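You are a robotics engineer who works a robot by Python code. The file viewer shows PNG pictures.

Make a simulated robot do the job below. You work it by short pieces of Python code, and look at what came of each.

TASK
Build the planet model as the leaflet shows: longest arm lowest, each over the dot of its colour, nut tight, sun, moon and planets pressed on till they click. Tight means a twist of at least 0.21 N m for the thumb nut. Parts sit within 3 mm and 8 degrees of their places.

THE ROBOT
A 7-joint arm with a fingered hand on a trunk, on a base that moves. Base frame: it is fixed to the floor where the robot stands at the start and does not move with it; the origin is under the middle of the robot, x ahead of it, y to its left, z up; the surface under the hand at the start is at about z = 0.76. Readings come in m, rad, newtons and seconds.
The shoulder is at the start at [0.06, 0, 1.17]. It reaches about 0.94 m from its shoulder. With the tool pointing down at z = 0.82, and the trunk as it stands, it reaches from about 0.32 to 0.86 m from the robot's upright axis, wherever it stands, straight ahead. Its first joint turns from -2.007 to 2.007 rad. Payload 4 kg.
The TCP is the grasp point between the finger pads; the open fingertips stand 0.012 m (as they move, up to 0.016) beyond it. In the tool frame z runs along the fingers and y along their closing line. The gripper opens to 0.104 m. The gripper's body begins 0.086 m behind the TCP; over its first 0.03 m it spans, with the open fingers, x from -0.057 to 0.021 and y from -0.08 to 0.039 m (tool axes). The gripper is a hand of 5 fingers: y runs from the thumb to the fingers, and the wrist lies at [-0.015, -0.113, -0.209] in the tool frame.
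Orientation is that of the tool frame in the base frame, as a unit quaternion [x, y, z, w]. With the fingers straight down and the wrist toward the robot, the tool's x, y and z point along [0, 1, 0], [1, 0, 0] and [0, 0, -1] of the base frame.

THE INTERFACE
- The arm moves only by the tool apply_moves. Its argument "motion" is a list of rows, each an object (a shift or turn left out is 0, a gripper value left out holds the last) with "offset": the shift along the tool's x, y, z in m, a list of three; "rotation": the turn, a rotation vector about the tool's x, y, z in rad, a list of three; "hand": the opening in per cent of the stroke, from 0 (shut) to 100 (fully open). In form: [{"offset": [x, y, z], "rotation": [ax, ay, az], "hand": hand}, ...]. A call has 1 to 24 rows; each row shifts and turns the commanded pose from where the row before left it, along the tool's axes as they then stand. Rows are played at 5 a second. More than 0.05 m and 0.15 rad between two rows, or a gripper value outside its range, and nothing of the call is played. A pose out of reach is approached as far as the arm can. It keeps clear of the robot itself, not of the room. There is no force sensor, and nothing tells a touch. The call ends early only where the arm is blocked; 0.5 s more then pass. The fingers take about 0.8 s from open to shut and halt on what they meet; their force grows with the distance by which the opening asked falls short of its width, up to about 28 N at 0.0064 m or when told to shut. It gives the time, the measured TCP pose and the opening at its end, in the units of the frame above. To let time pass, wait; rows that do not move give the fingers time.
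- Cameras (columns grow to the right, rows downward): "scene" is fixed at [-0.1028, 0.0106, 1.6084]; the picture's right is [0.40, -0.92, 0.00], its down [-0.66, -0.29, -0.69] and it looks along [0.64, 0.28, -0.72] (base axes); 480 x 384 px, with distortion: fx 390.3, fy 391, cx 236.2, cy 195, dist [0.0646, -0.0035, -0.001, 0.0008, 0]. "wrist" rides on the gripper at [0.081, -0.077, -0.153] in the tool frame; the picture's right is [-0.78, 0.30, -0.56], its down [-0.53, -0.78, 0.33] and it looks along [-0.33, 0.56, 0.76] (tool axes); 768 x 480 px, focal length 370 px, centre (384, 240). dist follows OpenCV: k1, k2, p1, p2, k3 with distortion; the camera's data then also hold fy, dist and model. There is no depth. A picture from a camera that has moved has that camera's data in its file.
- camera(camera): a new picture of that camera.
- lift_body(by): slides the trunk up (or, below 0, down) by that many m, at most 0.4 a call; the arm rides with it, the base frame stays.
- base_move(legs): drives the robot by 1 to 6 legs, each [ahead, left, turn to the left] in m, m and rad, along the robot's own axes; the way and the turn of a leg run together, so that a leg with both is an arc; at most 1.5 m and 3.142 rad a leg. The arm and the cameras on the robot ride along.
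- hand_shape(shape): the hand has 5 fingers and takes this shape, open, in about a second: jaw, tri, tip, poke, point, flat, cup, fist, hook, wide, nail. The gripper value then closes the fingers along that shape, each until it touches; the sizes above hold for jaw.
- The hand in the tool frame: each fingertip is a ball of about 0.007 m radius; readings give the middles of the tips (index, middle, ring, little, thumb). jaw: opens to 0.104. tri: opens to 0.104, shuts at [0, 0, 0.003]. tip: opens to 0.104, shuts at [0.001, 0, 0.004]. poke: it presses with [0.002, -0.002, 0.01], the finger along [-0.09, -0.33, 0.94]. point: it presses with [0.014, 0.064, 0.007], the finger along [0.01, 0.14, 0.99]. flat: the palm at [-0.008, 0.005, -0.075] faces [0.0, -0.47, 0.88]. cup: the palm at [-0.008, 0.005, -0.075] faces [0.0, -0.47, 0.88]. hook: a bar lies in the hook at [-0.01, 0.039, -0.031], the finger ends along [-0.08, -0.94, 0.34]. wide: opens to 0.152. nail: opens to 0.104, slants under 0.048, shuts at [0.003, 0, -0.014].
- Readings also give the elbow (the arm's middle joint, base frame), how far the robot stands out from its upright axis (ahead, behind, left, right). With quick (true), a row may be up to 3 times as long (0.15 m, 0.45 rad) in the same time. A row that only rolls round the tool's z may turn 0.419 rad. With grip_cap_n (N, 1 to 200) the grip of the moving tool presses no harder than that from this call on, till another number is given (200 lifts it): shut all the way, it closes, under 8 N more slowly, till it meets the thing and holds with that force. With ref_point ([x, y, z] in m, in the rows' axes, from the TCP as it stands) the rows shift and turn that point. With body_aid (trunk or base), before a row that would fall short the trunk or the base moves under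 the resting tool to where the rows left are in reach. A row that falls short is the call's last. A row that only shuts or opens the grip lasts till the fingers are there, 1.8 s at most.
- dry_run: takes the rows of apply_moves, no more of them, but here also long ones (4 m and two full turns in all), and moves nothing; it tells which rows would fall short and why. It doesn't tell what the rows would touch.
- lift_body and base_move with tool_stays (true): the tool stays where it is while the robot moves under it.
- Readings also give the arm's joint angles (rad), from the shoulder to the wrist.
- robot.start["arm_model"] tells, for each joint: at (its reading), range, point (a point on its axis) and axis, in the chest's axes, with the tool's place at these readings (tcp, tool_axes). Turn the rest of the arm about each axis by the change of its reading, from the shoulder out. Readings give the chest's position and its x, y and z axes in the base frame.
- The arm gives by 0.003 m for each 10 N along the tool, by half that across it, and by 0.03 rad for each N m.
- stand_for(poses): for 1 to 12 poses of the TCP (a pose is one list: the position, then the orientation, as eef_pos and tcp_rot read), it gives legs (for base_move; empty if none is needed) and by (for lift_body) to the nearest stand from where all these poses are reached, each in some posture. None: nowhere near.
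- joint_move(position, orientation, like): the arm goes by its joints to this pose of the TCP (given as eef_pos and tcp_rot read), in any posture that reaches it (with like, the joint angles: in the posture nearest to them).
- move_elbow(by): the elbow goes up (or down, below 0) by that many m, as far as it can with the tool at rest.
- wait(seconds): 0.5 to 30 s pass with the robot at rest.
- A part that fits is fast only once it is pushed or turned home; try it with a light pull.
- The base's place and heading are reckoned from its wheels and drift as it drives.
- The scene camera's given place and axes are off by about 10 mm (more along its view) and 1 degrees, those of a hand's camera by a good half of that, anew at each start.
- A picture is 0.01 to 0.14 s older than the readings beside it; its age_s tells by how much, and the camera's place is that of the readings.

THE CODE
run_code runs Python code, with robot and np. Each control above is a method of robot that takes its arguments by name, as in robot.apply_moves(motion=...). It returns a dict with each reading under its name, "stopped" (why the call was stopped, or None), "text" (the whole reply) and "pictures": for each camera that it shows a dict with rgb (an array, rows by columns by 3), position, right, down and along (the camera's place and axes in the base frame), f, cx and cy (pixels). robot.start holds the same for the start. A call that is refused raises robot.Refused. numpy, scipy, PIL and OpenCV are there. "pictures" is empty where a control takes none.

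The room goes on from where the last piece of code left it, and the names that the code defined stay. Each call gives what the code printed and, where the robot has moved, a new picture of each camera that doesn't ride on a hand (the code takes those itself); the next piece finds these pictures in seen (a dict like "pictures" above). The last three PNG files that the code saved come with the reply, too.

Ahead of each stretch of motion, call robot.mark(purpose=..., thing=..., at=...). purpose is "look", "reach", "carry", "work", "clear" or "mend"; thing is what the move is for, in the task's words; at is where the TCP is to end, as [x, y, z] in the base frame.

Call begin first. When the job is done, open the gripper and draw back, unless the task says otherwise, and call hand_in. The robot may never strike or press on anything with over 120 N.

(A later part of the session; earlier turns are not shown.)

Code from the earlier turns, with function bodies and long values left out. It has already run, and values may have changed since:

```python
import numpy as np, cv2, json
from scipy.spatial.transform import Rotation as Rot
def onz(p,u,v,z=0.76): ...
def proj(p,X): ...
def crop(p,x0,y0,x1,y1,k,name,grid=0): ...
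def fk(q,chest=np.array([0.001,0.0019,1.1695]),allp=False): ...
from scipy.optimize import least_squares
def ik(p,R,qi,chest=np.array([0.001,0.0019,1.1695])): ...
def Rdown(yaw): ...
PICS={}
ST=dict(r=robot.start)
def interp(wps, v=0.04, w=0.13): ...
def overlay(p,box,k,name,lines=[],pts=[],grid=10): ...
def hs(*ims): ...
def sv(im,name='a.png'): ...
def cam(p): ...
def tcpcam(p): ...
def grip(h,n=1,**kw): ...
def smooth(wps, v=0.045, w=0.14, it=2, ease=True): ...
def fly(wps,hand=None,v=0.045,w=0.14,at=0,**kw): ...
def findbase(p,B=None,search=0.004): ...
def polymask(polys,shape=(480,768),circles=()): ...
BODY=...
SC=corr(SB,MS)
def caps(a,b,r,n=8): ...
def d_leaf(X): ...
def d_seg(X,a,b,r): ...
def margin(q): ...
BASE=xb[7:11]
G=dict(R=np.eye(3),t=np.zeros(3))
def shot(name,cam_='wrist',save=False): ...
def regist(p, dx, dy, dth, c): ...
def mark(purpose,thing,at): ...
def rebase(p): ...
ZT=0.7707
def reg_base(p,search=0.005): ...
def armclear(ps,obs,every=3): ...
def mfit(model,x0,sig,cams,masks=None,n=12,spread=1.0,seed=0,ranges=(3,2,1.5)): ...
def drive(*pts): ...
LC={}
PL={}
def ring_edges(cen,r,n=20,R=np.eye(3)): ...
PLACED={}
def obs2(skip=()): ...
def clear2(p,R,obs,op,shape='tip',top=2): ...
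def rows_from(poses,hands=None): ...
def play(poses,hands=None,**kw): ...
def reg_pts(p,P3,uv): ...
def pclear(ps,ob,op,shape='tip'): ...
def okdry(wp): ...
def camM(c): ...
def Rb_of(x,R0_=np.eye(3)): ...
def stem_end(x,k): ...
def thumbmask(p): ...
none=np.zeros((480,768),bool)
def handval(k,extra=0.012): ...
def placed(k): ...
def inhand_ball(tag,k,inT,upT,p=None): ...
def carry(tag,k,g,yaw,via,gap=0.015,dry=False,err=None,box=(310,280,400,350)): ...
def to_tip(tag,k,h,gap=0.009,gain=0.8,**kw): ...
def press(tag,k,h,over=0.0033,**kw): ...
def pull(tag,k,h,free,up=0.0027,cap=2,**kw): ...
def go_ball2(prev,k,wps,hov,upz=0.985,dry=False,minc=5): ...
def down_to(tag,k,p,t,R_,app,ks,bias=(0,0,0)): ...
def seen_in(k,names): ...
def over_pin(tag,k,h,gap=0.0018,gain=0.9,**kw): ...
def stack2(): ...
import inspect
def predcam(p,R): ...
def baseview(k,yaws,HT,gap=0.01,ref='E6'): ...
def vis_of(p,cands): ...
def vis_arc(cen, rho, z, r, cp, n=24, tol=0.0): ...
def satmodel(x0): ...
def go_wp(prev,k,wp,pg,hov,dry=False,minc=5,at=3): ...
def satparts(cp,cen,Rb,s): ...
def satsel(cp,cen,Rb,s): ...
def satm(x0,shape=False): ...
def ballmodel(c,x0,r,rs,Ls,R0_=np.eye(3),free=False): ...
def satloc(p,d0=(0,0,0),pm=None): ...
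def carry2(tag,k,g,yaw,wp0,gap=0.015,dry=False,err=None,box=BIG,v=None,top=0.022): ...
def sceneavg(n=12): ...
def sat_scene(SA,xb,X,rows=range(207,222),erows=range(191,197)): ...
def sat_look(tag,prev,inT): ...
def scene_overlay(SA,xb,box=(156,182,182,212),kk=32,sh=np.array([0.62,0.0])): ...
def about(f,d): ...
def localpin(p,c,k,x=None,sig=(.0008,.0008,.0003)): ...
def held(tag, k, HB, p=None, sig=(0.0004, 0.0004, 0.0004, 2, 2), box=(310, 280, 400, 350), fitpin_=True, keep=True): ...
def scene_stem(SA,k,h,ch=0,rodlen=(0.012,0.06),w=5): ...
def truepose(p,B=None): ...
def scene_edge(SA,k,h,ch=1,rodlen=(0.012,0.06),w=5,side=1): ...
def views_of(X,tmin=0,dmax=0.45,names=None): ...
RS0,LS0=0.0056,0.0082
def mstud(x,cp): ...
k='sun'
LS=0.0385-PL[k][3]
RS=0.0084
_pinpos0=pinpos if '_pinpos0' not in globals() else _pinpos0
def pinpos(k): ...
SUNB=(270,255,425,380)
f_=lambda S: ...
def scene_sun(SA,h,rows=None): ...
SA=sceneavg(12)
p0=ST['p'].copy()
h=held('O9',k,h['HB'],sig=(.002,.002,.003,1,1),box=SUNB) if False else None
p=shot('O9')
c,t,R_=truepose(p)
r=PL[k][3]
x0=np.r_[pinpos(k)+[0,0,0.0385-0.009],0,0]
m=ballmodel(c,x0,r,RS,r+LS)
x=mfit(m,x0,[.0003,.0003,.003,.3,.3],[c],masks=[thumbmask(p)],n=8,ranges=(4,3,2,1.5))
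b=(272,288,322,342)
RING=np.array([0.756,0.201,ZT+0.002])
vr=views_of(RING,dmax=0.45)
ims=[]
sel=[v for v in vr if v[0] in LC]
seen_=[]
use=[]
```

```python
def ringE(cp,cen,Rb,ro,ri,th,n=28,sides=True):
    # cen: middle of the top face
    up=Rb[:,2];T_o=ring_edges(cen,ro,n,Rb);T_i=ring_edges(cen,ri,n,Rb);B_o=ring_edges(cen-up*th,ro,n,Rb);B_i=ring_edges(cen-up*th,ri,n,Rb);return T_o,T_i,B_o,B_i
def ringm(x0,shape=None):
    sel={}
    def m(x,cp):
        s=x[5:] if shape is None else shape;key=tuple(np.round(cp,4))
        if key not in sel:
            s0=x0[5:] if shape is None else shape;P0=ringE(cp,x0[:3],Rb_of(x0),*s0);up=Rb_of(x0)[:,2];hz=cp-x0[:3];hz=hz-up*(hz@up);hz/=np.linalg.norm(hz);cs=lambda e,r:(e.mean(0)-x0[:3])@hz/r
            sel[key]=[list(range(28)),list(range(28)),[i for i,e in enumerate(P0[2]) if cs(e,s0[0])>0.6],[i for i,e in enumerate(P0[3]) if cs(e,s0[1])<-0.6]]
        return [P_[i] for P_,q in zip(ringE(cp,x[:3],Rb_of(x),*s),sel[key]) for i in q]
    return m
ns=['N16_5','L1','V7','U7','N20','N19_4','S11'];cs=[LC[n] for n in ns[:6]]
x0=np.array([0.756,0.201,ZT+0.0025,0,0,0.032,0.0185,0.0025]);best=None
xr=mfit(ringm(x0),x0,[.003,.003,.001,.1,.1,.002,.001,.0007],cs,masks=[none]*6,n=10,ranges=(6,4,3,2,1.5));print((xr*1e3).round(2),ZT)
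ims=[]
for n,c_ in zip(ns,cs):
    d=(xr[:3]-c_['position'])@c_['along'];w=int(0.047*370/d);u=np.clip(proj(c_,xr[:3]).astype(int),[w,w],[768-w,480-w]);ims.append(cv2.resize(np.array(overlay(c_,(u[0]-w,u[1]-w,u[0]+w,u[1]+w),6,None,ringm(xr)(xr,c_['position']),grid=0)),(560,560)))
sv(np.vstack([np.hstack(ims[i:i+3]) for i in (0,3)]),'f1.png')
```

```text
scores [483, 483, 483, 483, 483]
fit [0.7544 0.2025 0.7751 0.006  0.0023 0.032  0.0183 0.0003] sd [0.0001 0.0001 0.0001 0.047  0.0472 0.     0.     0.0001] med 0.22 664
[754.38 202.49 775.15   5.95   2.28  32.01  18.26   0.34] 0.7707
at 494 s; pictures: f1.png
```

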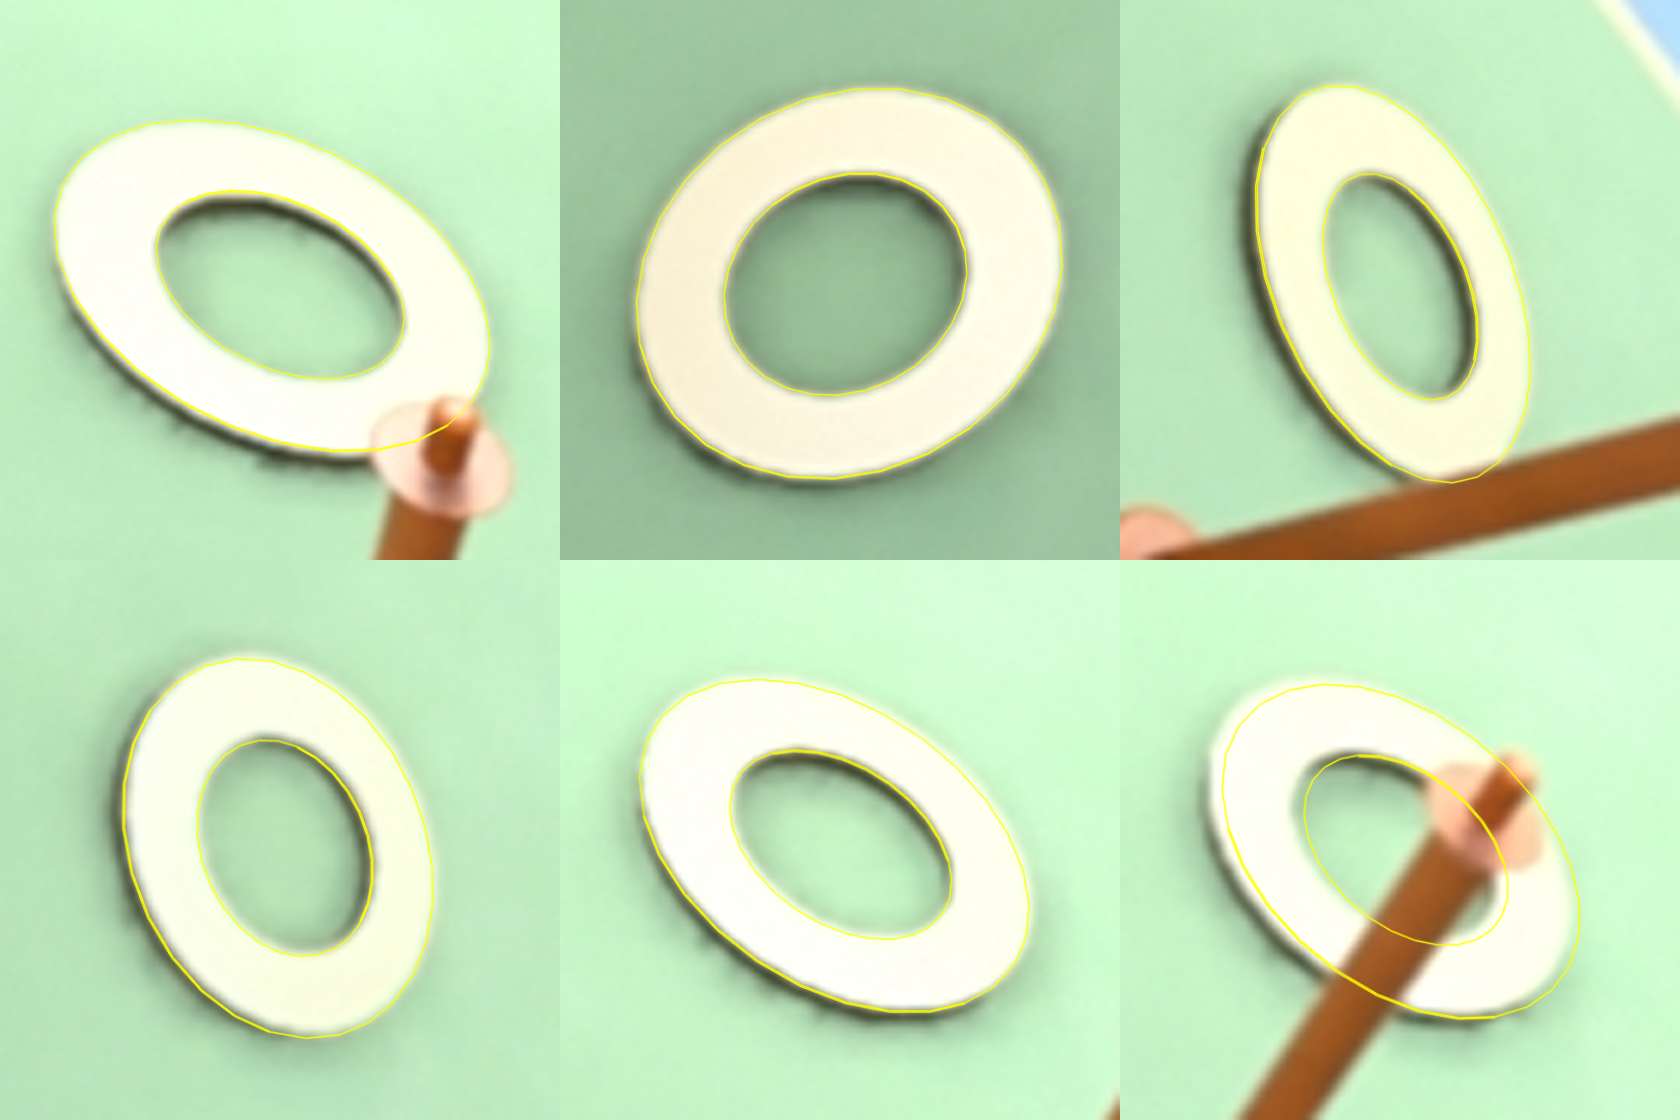

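```python
placed('sun');PLACED['sun']=pinpos('sun')+[0,0,0.0385-0.009];RING=np.array([0.7544,0.2025,ZT+0.003]);RO,RI,RTH=0.032,0.0186,0.003;RM=(RO+RI)/2
SAT=_pinpos0('Saturn')+[0,0,0.018+LS0];PLACED['Saturn']=SAT.copy()
print({k_:v.round(4) for k_,v in PLACED.items()});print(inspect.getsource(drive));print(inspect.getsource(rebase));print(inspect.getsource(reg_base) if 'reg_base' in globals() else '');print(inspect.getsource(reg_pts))
def armat(X,Y,poses,ob,q0):
    ch=np.array([X,Y,1.1707]);q=np.array(q0);out=[];mm=9;ee=0
    for p_,R_ in poses:
        q,e=ik(p_-ch,R_,q,np.zeros(3));P_=fk(q,np.zeros(3),True)[2]+ch;mm=min(mm,margin(q));ee=max(ee,e)
        Xc=np.vstack([caps(P_[1],P_[3],0.065),caps(P_[3],P_[5],0.055,12)])
        for n,o in ob.items(): out.append((round(((d_leaf(Xc[:,:3]) if o is None else d_seg(Xc[:,:3],*o))-Xc[:,3]).min()*1e3),n))
    return min(out),round(mm,2),round(ee*1e3,1),q.round(2)
ob=obs2();q0=ST['r']['joint angles']
for yaw in (20,35,50,65):
    R_=Rdown(yaw);pp=RING-R_[:,1]*RM;pp[2]=ZT+0.004-0.014;cl=[x_ for x_ in clear2(pp,R_,ob,0.024,top=8) if x_[2]!='table'][:1];cl2=clear2(pp+[0,0,0.06],R_,ob,0.024,top=1)
    print('yaw',yaw,cl,cl2)
    for X,Y in ((-0.07,0.36),(0.0,0.2),(0.03,0.12),(0.06,0.05)):
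        p1=np.array([0.5+X+0.07,0.3+Y-0.36,1.05]);poses=[(p1+(pp+[0,0,0.1]-p1)*f,ST['R']@Rot.from_rotvec(Rot.from_matrix(ST['R'].T@R_).as_rotvec()*f).as_matrix()) for f in np.linspace(0,1,7)]+[(pp,R_)]
        print('    ',X,Y,armat(X,Y,poses,ob,q0))
```

```text
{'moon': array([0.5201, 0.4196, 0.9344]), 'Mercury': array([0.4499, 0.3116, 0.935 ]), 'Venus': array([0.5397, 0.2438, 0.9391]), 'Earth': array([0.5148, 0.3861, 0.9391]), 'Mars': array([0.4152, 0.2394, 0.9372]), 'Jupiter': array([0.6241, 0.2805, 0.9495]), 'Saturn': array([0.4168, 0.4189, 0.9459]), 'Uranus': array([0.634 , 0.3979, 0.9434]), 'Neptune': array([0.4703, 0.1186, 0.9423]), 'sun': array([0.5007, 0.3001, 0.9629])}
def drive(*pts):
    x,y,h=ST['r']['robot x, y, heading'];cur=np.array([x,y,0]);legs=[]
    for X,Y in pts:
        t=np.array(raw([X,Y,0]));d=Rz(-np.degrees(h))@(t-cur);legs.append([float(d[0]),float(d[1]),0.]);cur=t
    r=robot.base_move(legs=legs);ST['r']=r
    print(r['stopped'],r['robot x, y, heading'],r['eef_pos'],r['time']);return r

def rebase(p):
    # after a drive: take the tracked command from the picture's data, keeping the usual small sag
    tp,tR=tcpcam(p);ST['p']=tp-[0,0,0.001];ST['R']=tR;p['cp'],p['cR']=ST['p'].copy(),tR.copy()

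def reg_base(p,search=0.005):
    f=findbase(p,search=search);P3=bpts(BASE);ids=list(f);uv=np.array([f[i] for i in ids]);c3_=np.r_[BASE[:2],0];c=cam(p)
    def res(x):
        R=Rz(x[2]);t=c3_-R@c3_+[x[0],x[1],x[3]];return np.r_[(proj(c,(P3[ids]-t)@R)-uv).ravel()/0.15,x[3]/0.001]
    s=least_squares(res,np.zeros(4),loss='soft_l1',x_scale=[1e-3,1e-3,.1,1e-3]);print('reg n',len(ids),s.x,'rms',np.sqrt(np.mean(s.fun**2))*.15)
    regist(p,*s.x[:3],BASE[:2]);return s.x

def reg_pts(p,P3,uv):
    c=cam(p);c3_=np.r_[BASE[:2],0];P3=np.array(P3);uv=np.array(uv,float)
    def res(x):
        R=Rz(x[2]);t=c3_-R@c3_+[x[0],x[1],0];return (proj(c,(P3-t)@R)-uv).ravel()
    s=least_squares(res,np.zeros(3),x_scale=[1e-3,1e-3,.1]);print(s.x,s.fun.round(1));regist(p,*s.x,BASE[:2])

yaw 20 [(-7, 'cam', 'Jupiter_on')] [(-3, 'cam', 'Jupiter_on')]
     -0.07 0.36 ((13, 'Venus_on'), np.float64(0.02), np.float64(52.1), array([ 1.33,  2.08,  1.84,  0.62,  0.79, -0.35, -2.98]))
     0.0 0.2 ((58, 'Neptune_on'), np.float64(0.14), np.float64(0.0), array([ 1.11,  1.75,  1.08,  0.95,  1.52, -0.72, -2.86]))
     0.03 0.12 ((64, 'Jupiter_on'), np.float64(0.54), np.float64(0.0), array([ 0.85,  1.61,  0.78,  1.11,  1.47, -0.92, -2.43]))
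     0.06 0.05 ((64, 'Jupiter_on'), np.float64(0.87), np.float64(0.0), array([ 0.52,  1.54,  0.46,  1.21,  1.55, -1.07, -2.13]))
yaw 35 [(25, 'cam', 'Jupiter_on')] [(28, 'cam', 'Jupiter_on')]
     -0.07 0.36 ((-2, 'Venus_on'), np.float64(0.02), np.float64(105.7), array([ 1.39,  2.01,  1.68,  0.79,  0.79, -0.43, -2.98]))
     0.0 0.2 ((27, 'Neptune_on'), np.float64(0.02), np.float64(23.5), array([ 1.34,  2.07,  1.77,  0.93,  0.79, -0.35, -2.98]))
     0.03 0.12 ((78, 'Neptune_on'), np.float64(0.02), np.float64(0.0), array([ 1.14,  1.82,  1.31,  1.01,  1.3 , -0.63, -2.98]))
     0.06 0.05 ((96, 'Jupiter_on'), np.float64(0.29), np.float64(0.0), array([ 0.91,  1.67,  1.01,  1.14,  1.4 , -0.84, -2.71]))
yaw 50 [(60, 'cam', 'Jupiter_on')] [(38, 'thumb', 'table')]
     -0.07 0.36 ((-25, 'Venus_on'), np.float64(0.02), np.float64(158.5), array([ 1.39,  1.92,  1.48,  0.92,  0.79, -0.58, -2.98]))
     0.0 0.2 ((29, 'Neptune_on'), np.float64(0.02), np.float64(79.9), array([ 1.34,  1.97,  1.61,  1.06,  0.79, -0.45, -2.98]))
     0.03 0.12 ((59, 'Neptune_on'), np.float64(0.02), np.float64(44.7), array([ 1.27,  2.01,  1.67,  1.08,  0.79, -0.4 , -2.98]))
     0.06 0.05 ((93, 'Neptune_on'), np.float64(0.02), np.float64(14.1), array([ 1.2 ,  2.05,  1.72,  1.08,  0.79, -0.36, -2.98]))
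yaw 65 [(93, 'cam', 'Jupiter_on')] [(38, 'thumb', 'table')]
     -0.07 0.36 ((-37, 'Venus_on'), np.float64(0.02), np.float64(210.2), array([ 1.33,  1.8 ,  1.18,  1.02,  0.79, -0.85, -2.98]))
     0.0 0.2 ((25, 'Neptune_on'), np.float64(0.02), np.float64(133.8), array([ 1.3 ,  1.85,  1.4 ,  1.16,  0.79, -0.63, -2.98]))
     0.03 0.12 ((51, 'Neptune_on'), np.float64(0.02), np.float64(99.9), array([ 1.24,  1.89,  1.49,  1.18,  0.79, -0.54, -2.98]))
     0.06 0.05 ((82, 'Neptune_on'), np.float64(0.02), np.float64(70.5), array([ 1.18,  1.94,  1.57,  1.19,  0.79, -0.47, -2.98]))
at 494 s; pictures: none, as the robot has not moved
```

```python
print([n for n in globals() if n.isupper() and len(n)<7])
for u in ((440,205),(417,378),(25,238)): print(u,onz(SC if 'position' in SC else SA,u,ZT).round(3))
def ringpose(yaw,tilt):
    Rd=Rdown(yaw);return Rot.from_rotvec(Rd[:,0]*np.radians(tilt)).as_matrix()@Rd
R_=ringpose(40,25);print('y axis',R_[:,1].round(2))
for X,Y in ((0.04,0.08),(0.05,0.03),(0.03,0.0)):
  for yaw in (33,38):
    R_=Rdown(yaw);pp=RING-R_[:,1]*RM;pp[2]=ZT+0.004-0.014
    p1=np.array([0.5+X+0.07,0.3+Y-0.36,1.05]);mixR=lambda A,B,f:A@Rot.from_rotvec(Rot.from_matrix(A.T@B).as_rotvec()*f).as_matrix()
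    poses=[(p1+(pp+[0,0,0.1]-p1)*f,mixR(ST['R'],R_,f)) for f in np.linspace(0,1,7)]+[(pp,R_)]
    a=armat(X,Y,poses,ob,q0);R2=ringpose(40,22);pS=SAT+[0,0,0.018]-R2@np.array([0,RM,-0.011]);pm_=np.array([0.70,0.19,1.07])
    poses=[(pp+(pm_-pp)*f,R_) for f in (0.3,0.6,1)]+[(pm_+(pS+[0,0,0.08]-pm_)*f,mixR(R_,R2,f)) for f in np.linspace(0,1,7)]+[(pS,R2)]
    print(X,Y,yaw,a,'|',armat(X,Y,poses,ob,a[3]))
```

```text
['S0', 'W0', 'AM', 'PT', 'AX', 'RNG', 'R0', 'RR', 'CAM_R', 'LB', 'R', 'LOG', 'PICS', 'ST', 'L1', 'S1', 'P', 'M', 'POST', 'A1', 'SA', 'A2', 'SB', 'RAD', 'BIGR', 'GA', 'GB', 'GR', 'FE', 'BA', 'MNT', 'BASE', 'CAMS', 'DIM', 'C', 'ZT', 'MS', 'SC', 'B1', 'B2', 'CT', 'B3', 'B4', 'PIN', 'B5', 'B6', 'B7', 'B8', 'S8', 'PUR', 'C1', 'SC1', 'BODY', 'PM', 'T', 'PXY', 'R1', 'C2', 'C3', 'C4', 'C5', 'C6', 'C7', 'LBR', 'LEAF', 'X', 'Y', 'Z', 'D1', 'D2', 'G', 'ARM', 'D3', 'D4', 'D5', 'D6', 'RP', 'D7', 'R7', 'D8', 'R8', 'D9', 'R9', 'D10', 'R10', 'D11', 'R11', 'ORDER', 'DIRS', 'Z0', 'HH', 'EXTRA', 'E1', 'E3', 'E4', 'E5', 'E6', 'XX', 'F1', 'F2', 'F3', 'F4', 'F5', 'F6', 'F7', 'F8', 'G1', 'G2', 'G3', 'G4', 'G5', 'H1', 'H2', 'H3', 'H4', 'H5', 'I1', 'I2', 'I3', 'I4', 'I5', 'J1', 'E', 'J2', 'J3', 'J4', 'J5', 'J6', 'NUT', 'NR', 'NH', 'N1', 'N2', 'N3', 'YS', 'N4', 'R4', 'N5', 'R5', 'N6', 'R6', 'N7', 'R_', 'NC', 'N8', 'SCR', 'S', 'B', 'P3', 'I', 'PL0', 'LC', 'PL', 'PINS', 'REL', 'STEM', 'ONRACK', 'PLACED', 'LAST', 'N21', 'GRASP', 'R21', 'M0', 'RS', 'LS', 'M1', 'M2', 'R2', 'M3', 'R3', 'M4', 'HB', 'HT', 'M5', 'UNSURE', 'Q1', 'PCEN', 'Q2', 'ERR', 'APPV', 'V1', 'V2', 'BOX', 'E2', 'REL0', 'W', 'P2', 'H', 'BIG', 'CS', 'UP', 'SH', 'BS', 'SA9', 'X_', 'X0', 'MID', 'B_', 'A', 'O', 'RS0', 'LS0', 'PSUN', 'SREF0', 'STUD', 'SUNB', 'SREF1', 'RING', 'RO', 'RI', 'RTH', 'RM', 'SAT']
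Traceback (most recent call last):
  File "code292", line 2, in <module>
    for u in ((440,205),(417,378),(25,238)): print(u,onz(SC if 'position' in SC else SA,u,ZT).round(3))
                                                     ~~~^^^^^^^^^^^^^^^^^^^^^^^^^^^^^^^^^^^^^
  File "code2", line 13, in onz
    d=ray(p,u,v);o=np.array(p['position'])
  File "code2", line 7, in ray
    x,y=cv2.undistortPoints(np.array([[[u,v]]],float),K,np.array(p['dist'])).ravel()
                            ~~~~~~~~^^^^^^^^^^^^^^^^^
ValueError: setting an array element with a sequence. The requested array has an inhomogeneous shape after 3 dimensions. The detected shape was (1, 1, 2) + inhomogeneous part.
at 494 s; pictures: none, as the robot has not moved
```

```python
for u in ((440,205),(417,378),(25,238)): print(u,onz(SA,u[0],u[1],ZT).round(3))
def ringpose(yaw,tilt):
    Rd=Rdown(yaw);return Rot.from_rotvec(Rd[:,0]*np.radians(tilt)).as_matrix()@Rd
R_=ringpose(40,25);print('y axis',R_[:,1].round(2))
mixR=lambda A,B,f:A@Rot.from_rotvec(Rot.from_matrix(A.T@B).as_rotvec()*f).as_matrix()
for X,Y in ((0.04,0.08),(0.05,0.03),(0.03,0.0)):
  for yaw in (33,38):
    R_=Rdown(yaw);pp=RING-R_[:,1]*RM;pp[2]=ZT+0.004-0.014
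    p1=np.array([0.5+X+0.07,0.3+Y-0.36,1.05])
    poses=[(p1+(pp+[0,0,0.1]-p1)*f,mixR(ST['R'],R_,f)) for f in np.linspace(0,1,7)]+[(pp,R_)]
    a=armat(X,Y,poses,ob,q0);R2=ringpose(40,22);pS=SAT+[0,0,0.018]-R2@np.array([0,RM,-0.011]);pm_=np.array([0.70,0.19,1.07])
    poses=[(pp+(pm_-pp)*f,R_) for f in (0.3,0.6,1)]+[(pm_+(pS+[0,0,0.08]-pm_)*f,mixR(R_,R2,f)) for f in np.linspace(0,1,7)]+[(pS,R2)]
    print(X,Y,yaw,a,'|',armat(X,Y,poses,ob,a[3]))
print([ (n,p['r']['robot x, y, heading']) for n,p in PICS.items() if 'r' in p and n in ('A1','A2','B1','C4','D3','E3','F2','G1','H1','I1','J1','N1','N4','M0')])
```

```text
(440, 205) [ 0.831 -0.219  0.771]
(417, 378) [ 0.312 -0.207  0.771]
(25, 238) [0.268 0.782 0.771]
y axis [ 0.69  0.58 -0.42]
0.04 0.08 33 ((86, 'Neptune_on'), np.float64(0.18), np.float64(0.0), array([ 0.98,  1.71,  1.08,  1.07,  1.44, -0.77, -2.82])) | ((124, 'Jupiter_on'), np.float64(0.16), np.float64(0.0), array([ 0.46,  0.95,  1.18,  1.79,  1.47, -0.33, -1.98]))
0.04 0.08 38 ((89, 'Neptune_on'), np.float64(0.02), np.float64(0.0), array([ 1.06,  1.79,  1.25,  1.03,  1.36, -0.67, -2.98])) | ((132, 'Jupiter_on'), np.float64(0.1), np.float64(0.0), array([ 0.52,  0.98,  1.26,  1.79,  1.39, -0.29, -1.93]))
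0.05 0.03 33 ((92, 'Jupiter_on'), np.float64(0.37), np.float64(0.0), array([ 0.82,  1.66,  0.95,  1.09,  1.43, -0.84, -2.63])) | ((124, 'Jupiter_on'), np.float64(0.28), np.float64(0.0), array([ 0.31,  0.99,  1.13,  1.68,  1.49, -0.28, -1.93]))
0.05 0.03 38 ((97, 'Neptune_on'), np.float64(0.15), np.float64(0.0), array([ 0.91,  1.72,  1.11,  1.06,  1.44, -0.76, -2.85])) | ((132, 'Jupiter_on'), np.float64(0.16), np.float64(0.0), array([ 0.32,  1.  ,  1.15,  1.68,  1.47, -0.27, -1.92]))
0.03 0.0 33 ((87, 'Neptune_on'), np.float64(0.32), np.float64(0.0), array([ 0.77,  1.71,  0.99,  0.97,  1.49, -0.77, -2.69])) | ((124, 'Jupiter_on'), np.float64(0.28), np.float64(0.0), array([ 0.24,  1.05,  1.09,  1.55,  1.54, -0.24, -2.  ]))
0.03 0.0 38 ((93, 'Neptune_on'), np.float64(0.1), np.float64(0.0), array([ 0.84,  1.77,  1.13,  0.93,  1.5 , -0.7 , -2.9 ])) | ((132, 'Jupiter_on'), np.float64(0.16), np.float64(0.0), array([ 0.26,  1.06,  1.11,  1.55,  1.52, -0.23, -1.99]))
[('A1', [0.002, 0.0008, -0.002]), ('A2', [0.002, 0.0008, -0.002]), ('B1', [0.002, 0.0008, -0.002]), ('C4', [0.002, 0.0008, -0.002]), ('D3', [0.238, 0.4002, 0.007]), ('F2', [-0.0265, 0.8062, -0.001]), ('G1', [0.0864, 0.2021, 0.001]), ('H1', [0.0864, 0.2021, 0.001]), ('I1', [0.0863, 0.2021, 0.001]), ('J1', [0.0864, 0.2021, 0.001]), ('N1', [0.0864, 0.2021, 0.001]), ('N4', [0.0864, 0.2021, 0.001]), ('M0', [-0.0687, 0.3577, -0.001]), ('E3', [-0.0689, 0.3579, -0.001])]
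at 494 s; pictures: none, as the robot has not moved
```

```python
mark('clear','sun',ST['p']+[0.01,-0.03,0.085]);grip(handval('sun'))
wp=[(ST['p']+[0,0,0.045],None),(ST['p']+[0.012,-0.03,0.09],None)];ob=obs2();print(pclear(smooth(wp),ob,0.068));okdry(wp);fly(wp)
mark('reach','ring',np.r_[RING[:2]-Rdown(35)[:2,1]*RM,ZT-0.01])
drive((0.015,0.02))
P=shot('Y0');rebase(P);sv(P['rgb'],'f1.png');print(len(findbase(P,search=0.006)))
```

```text
t 495.1 pos [0.5004 0.3    0.9746] err mm [-1.1 -0.9  2.6] rot err deg [ 0.15 -0.12 -0.08] w 0.0685 stop None q [ 0.1   0.66  0.26  1.85  1.61 -0.68 -1.67]
[(13, 'thumb', 'sun_on', 0), (36, 'thumb', 'sun_on', 1), (56, 'thumb', 'sun_on', 2)]
t 496.4 pos [0.5123 0.2694 1.0622] err mm [-1.1 -1.5  0.2] rot err deg [ 0.15 -0.12 -0.08] w 0.0685 stop None q [ 0.24  0.49  0.34  1.78  1.9  -0.7  -2.07]
None [0.0135, 0.0199, -0.004] [0.5964, -0.0679, 1.0625] 499.1
Y0 cam-cmd mm [  82.3 -341.5    2.8] deg [ 0.07 -0.08 -0.14]
0
at 499 s; pictures: scene, f1.png
```

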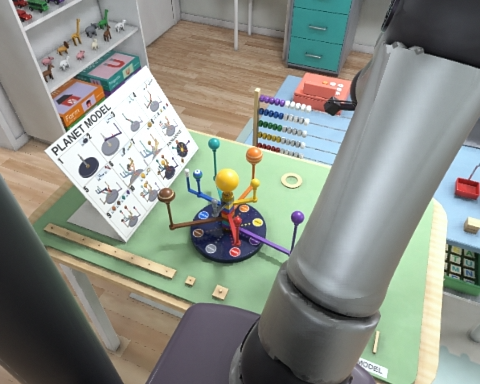

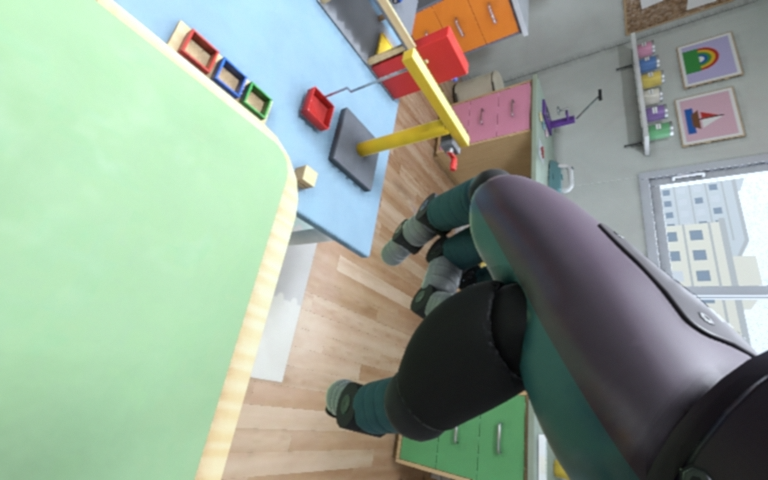

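```python
YR=35;Rr=Rdown(YR);ppr=RING-Rr[:,1]*RM;ppr[2]=ZT+0.004-0.014;hovr=ppr+[0.006,-0.018,0.095]
wp=[(np.array([0.69,0.07,1.0]),mixR(ST['R'],Rr,0.7)),(hovr,Rr)];ps=smooth(wp);ob=obs2();print(len(ps),pclear(ps,ob,0.1),armclear(ps+[(ppr,Rr)],ob,every=1))
print(robot.dry_run(motion=rows_from(interp(wp+[(ppr-[0,0,0.008],Rr)],3,6)))['text'][:600])
```

```text
10 [(61, 'cam', 'Jupiter_on', 9), (72, 'cam', 'Jupiter_on', 8), (99, 'cam', 'Jupiter_on', 7)] ([(84, 'Neptune_on', 10), (84, 'Neptune_on', 10)], 'joint margin', np.float64(0.02), array([ 0.82,  1.76,  1.07,  0.9 ,  1.65, -0.71, -2.98]))
every row is in reach
fingertips at the last pose, as now bent (base frame): [[0.767, 0.215, 0.749], [0.736, 0.183, 0.8], [0.743, 0.169, 0.808], [0.749, 0.158, 0.815], [0.701, 0.169, 0.75]]
at 499 s; pictures: scene
```

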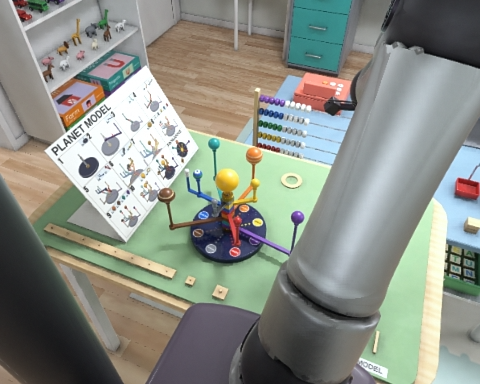

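```python
YR=33;Rr=Rdown(YR);ppr=RING-Rr[:,1]*RM;ppr[2]=ZT+0.004-0.014;hovr=ppr+[0.006,-0.016,0.085]
wp=[(np.array([0.69,0.07,1.0]),mixR(ST['R'],Rr,0.7)),(hovr,Rr)];okdry(wp+[(ppr-[0,0,0.008],Rr)])
r=robot.hand_shape(shape='nail');ST['r']=r;print(r['gripper_width'],r['fingertips'])
fly(wp,hand=23,at=1,grip_cap_n=5)
P=shot('Y1');print(P['r']['text']);c=cam(P);xr0=np.r_[RING,0,0];shp=(RO,RI,RTH)
tp,tR=tcpcam(P);ft=np.array(P['r']['fingertips'])
sv(overlay(c,(150,120,550,440),4,None,ringm(xr0,shp)(xr0,c['position']),pts=[tp+tR@ft[0],tp+tR@ft[4],tp],grid=20),'f1.png')
```

```text
0.0969 [[-0.0006, 0.0581, 0.0033], [-0.0083, -0.0033, -0.0469], [-0.0245, -0.0071, -0.0546], [-0.0358, -0.0073, -0.062], [0.0005, -0.0592, 0.002]]
t 503.0 pos [0.7393 0.1701 0.8476] err mm [ 0.2 -2.7  1.9] rot err deg [ 0.   -0.   -0.15] w 0.0236 stop None q [ 0.31  1.42  0.92  1.13  1.94 -0.43 -3.  ]
Y1 cam-cmd mm [ 0.3 -3.2  0.2] deg [-0.17 -0.07 -0.12]
time: 503.0
eef_pos: [0.7401, 0.1739, 0.8476]
tcp_rot: [0.477, 0.879, 0.0, 0.0]
gripper_width: 0.0236
shape: nail
fingertips: [[0.0026, 0.0189, -0.0137], [-0.0089, -0.0035, -0.047], [-0.0247, -0.0066, -0.0553], [-0.0365, -0.0079, -0.0615], [0.0036, -0.0201, -0.0154]]
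joint angles: [0.311, 1.415, 0.918, 1.131, 1.941, -0.429, -3.004]
elbow: [0.4018, -0.0847, 1.2225]
joints allow a turn about the tool's z of: [0.0, 0.0]
trunk travel left (down, up): [-0.75, 0.24]
robot x, y, heading: [0.0136, 0.0197, -0.004]
stands out: [0.778, 0.276, 0.276, 0.276]
chest position: [0.0186, 0.0232, 1.1694]
chest axes: [[1.0, -0.0044, -0.0023], [0.0044, 1.0, -0.0006], [0.0023, 0.0006, 1.0]]
at 503 s; pictures: scene, f1.png
```

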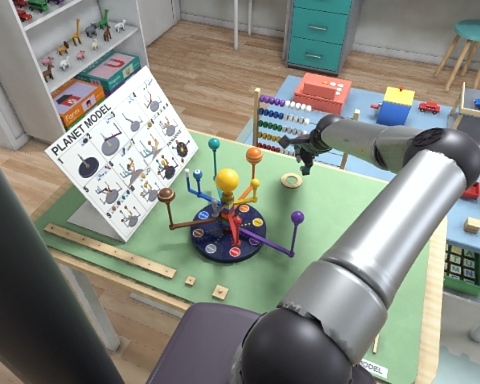

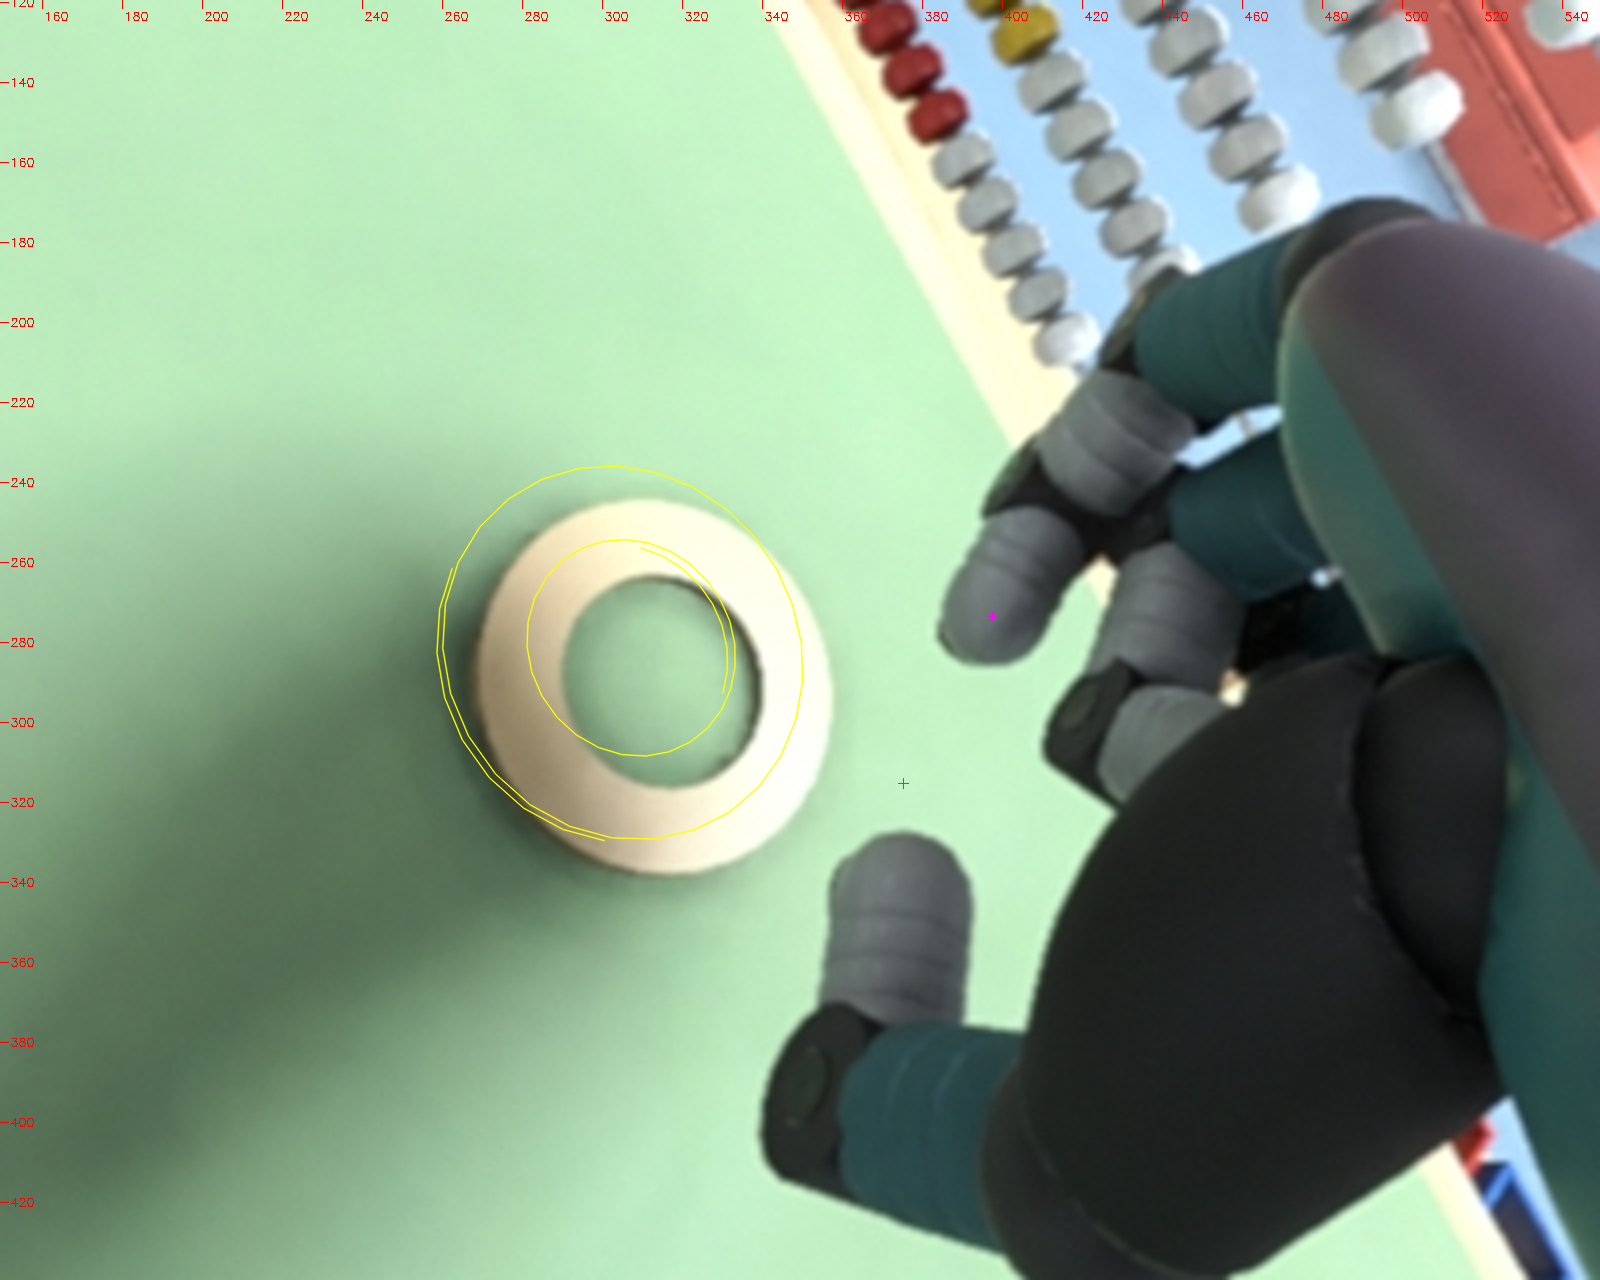

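```python
uc=np.array([313.5,290.5]);x0=np.r_[onz(c,uc[0],uc[1],RING[2]),0,0,RO,RI,RTH]
xr=mfit(ringm(x0),x0,[.002,.002,.001,.1,.1,.0002,.0006,.0003],[c],masks=[none],n=8,ranges=(4,3,2,1.5));print((xr*1e3).round(2),((xr[:3]-RING)*1e3).round(1))
sv(overlay(c,(250,225,380,355),7,None,ringm(xr)(xr,c['position'])),'f1.png')
# wrist joint 7 against the elbow's swing, at the grasp
ch=G['R']@np.array(ST['r']['chest position'])+G['t'];qn=np.array(ST['r']['joint angles'])
for yaw in (22,27,33):
    R_=Rdown(yaw);pp=xr[:3]-R_[:,1]*RM;pp[2]=0.76;out=[]
    for q3 in (0.3,0.6,0.9,1.2,1.5):
        def f(q):
            a,b=fk(q,np.zeros(3));return np.r_[a-(pp-ch),0.3*Rot.from_matrix(b@R_.T).as_rotvec(),0.1*(q[2]-q3),0.0005*(q-qn)]
        out.append(least_squares(f,qn).x[[2,4,5,6]].round(2).tolist())
    pw=RING-R_[:,1]*RM;pw[2]=0.76
    print(yaw,out,[x_ for x_ in clear2(pw,R_,obs2(),0.024,top=9) if x_[2]!='table'][:1],[x_ for x_ in clear2(pw+[0,-0.006,0.035],R_,obs2(),0.024,top=9) if x_[2]!='table'][:1])
```

```text
scores [154, 154, 153, 153, 142]
fit [ 0.7562  0.1949  0.7739 -0.0002 -0.0039  0.032   0.0184  0.0033] sd [0.0002 0.     0.0004 0.0492 0.0491 0.0001 0.0001 0.0001] med 0.14 183
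[756.24 194.9  773.94  -0.17  -3.87  31.99  18.36   3.31] [ 1.8 -7.6  0.2]
22 [[0.3, 3.73, -0.74, -4.17], [0.6, 2.65, -0.87, -3.36], [0.9, 1.09, -0.78, -2.07], [1.2, 0.73, -0.61, -1.99], [1.5, 0.49, -0.43, -2.07]] [(-3, 'cam', 'Jupiter_on')] [(-5, 'cam', 'Jupiter_on')]
27 [[0.3, 0.57, -1.21, -1.1], [0.6, 3.03, -0.81, -3.82], [0.9, 1.54, -0.8, -2.6], [1.2, 0.93, -0.65, -2.27], [1.5, 0.63, -0.47, -2.28]] [(8, 'cam', 'Jupiter_on')] [(7, 'cam', 'Jupiter_on')]
33 [[0.3, 0.53, -1.29, -1.15], [0.6, -0.01, -1.16, -0.88], [0.9, 2.08, -0.77, -3.24], [1.2, 1.26, -0.66, -2.69], [1.5, 0.84, -0.5, -2.57]] [(21, 'cam', 'Jupiter_on')] [(22, 'cam', 'Jupiter_on')]
at 503 s; pictures: f1.png
```

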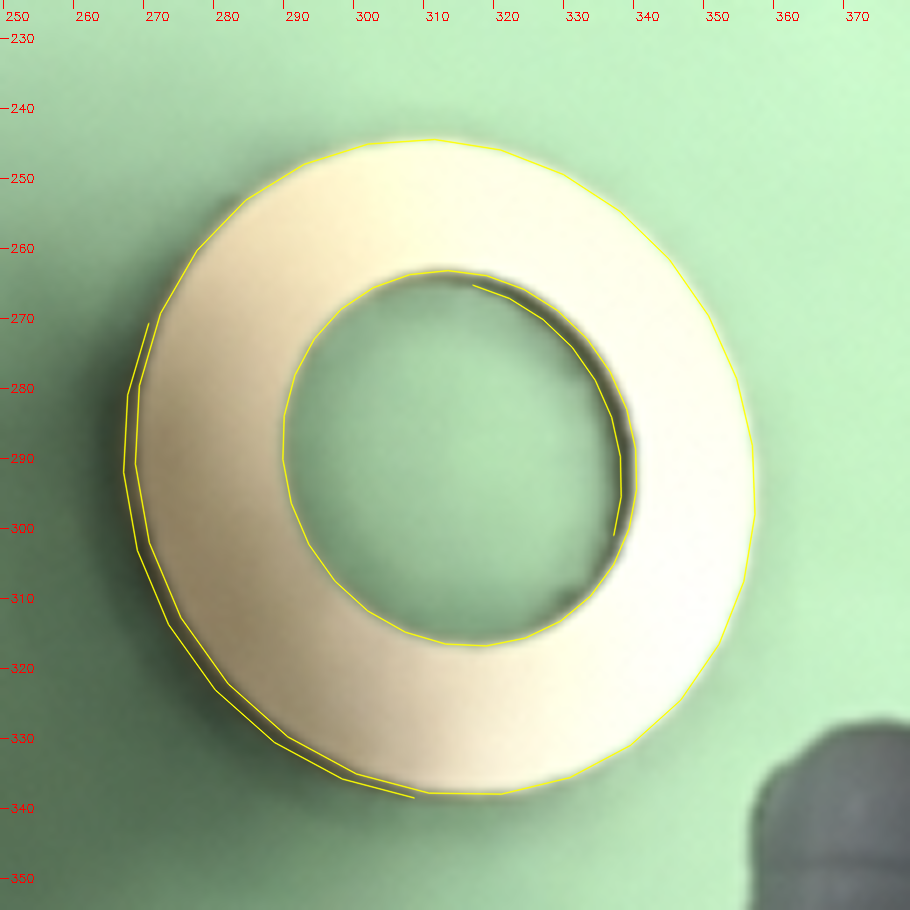

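```python
regist(P,RING[0]-xr[0],RING[1]-xr[1],0,BASE[:2]);RI=0.0185;RM=(RO+RI)/2;shp=(RO,RI,RTH)
NP=np.array([0.0031,-0.0006,-0.0145]);YR=31.5;Rr=Rdown(YR);tp,tR=tcpcam(P);e0=(tp-P['cp']+P['tp']-P['cp'])/2;print(e0*1e3);e0=np.array([0.0003,-0.002,0.0014])
band=np.r_[(RING-Rr[:,1]*RM)[:2],ZT];pg=band+[0,0,0.0145]-Rr@NP-e0
wp=[(pg+[0.001,-0.005,0.028],Rr),(pg,Rr)];ps=smooth(wp,v=0.025);print(len(ps),[x_ for x_ in pclear(ps,obs2(),0.024) if x_[2]!='table']);okdry(wp+[(pg-[0,0,0.012],Rr)]);play(ps)
def ringlook(tag,X0=None,sig=(.0015,.0015,.0012,.1,.1),box=(305,205,455,385)):
    P=shot(tag);c=cam(P);tp,tR=tcpcam(P);ft=np.array(P['r']['fingertips']);x0=np.r_[RING,0,0] if X0 is None else X0;pm=nailmask(P)
    x=mfit(ringm(x0,shp),x0,sig,[c],masks=[pm],n=10,ranges=(4,3,2,1.5));mid=tp+tR@((ft[0]+ft[4])/2)
    print('ring',(x[:3]*1e3).round(1),x[3:].round(1),'ring top centre in tool',(tR.T@(x[:3]-tp)*1e3).round(1),'from the tips middle',(tR.T@(x[:3]-mid)*1e3).round(1),ft[0],ft[4],P['r']['gripper_width'],P['r']['joint angles'])
    sv(hs(crop(P,*box,5,None,10),overlay(c,box,5,None,ringm(x,shp)(x,c['position']),pts=[tp+tR@ft[0],tp+tR@ft[4]])),'f1.png');return dict(p=P,c=c,x=x,t=tp,R=tR,mid=mid)
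def nailmask(p):
    c=cam(p);tp,tR=tcpcam(p);ft=np.array(p['r']['fingertips']);di=proj(c,tp+tR@ft[0])-proj(c,tp+tR@[0.0026,0.0189,-0.0137]);dt=proj(c,tp+tR@ft[4])-proj(c,tp+tR@[0.0036,-0.0201,-0.0154])
    I_=np.vstack([np.array([(381,280),(388,288),(402,289),(414,280),(424,262)])+di,[(440,256),(470,225),(450,180),(420,205),(394,238)],np.array([(385,262)])+di])
    T_=np.vstack([np.array([(353,345),(360,329),(375,324),(390,329),(396,345)])+dt,[(410,375),(410,430),(335,425),(337,380)]])
    return polymask([np.array(BODY),I_,T_,np.array([(407,305),(415,285),(425,255),(470,225),(480,290),(430,325)])])
a=ringlook('Y2')
```

```text
[ 0.2188 -2.9509  1.0183]
5 []
t 504.5 pos [0.7355 0.1879 0.7698] err mm [ 0.8 -1.1  0.5] rot err deg [-0.04  0.15  0.02] w 0.0236 stop None q [ 0.24  1.55  0.84  1.03  1.86 -0.34 -2.92]
Y2 cam-cmd mm [ 1.  -1.2  0.5] deg [-0.09  0.22  0.02]
scores [94, 94, 94, 94, 94]
fit [ 0.7546  0.2025  0.7738 -0.0012 -0.008 ] sd [0.0002 0.     0.0002 0.0494 0.0492] med 0.13 118
ring [754.6 202.5 773.8] [-0. -0.] ring top centre in tool [ 2.7 23.7 -4.1] from the tips middle [-0.4 24.3 10.4] [ 0.0026  0.0189 -0.0137] [ 0.0036 -0.0201 -0.0154] 0.0236 [0.237, 1.552, 0.843, 1.028, 1.862, -0.337, -2.923]
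at 505 s; pictures: scene, f1.png
```

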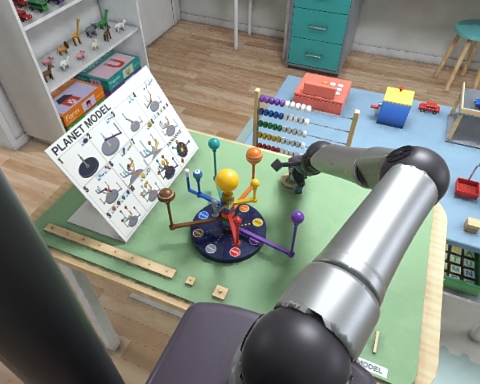

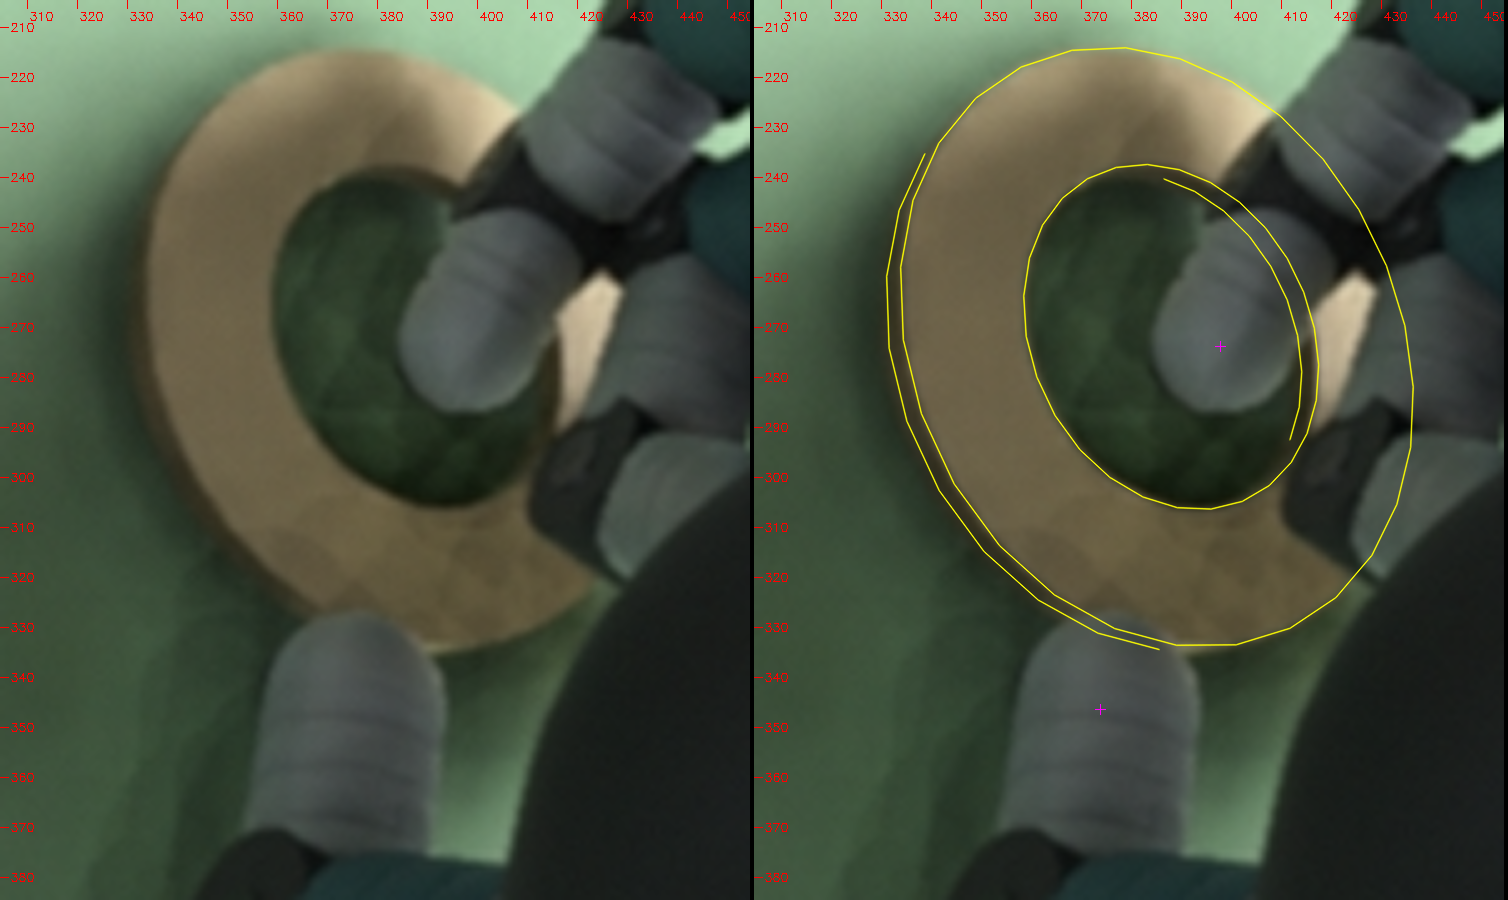

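```python
d=Rr@np.array([-0.0004,-0.001,0]);p0=ST['p'].copy()
play([(p0+d+[0,0,-0.005],Rr),(p0+d+[0,0,-0.009],Rr),(p0+d+[0,0,-0.009],Rr)],[None,None,0],grip_cap_n=5)
a=ringlook('Y3',sig=(.002,.002,.002,3,3))
```

```text
t 506.3 pos [0.7366 0.1886 0.763 ] err mm [2.5 0.4 2.7] rot err deg [ 0.   -0.   -0.08] w 0.0076 stop None q [ 0.23  1.57  0.84  1.02  1.86 -0.33 -2.92]
Y3 cam-cmd mm [1.5 0.7 2.9] deg [-0.08  0.03  0.08]
scores [84, 84, 83, 83, 83]
fit [ 0.7538  0.2033  0.7749 -0.2906 -0.1916] sd [0.0003 0.     0.0004 0.3905 0.2988] med 0.1 102
ring [753.8 203.3 774.9] [-0.3 -0.2] ring top centre in tool [  2.8  23.1 -11.7] from the tips middle [ 0.3 24.7  1.7] [ 0.0029  0.0095 -0.0128] [ 0.0021 -0.0128 -0.0139] 0.0076 [0.234, 1.569, 0.841, 1.016, 1.855, -0.328, -2.923]
at 506 s; pictures: scene, f1.png
```

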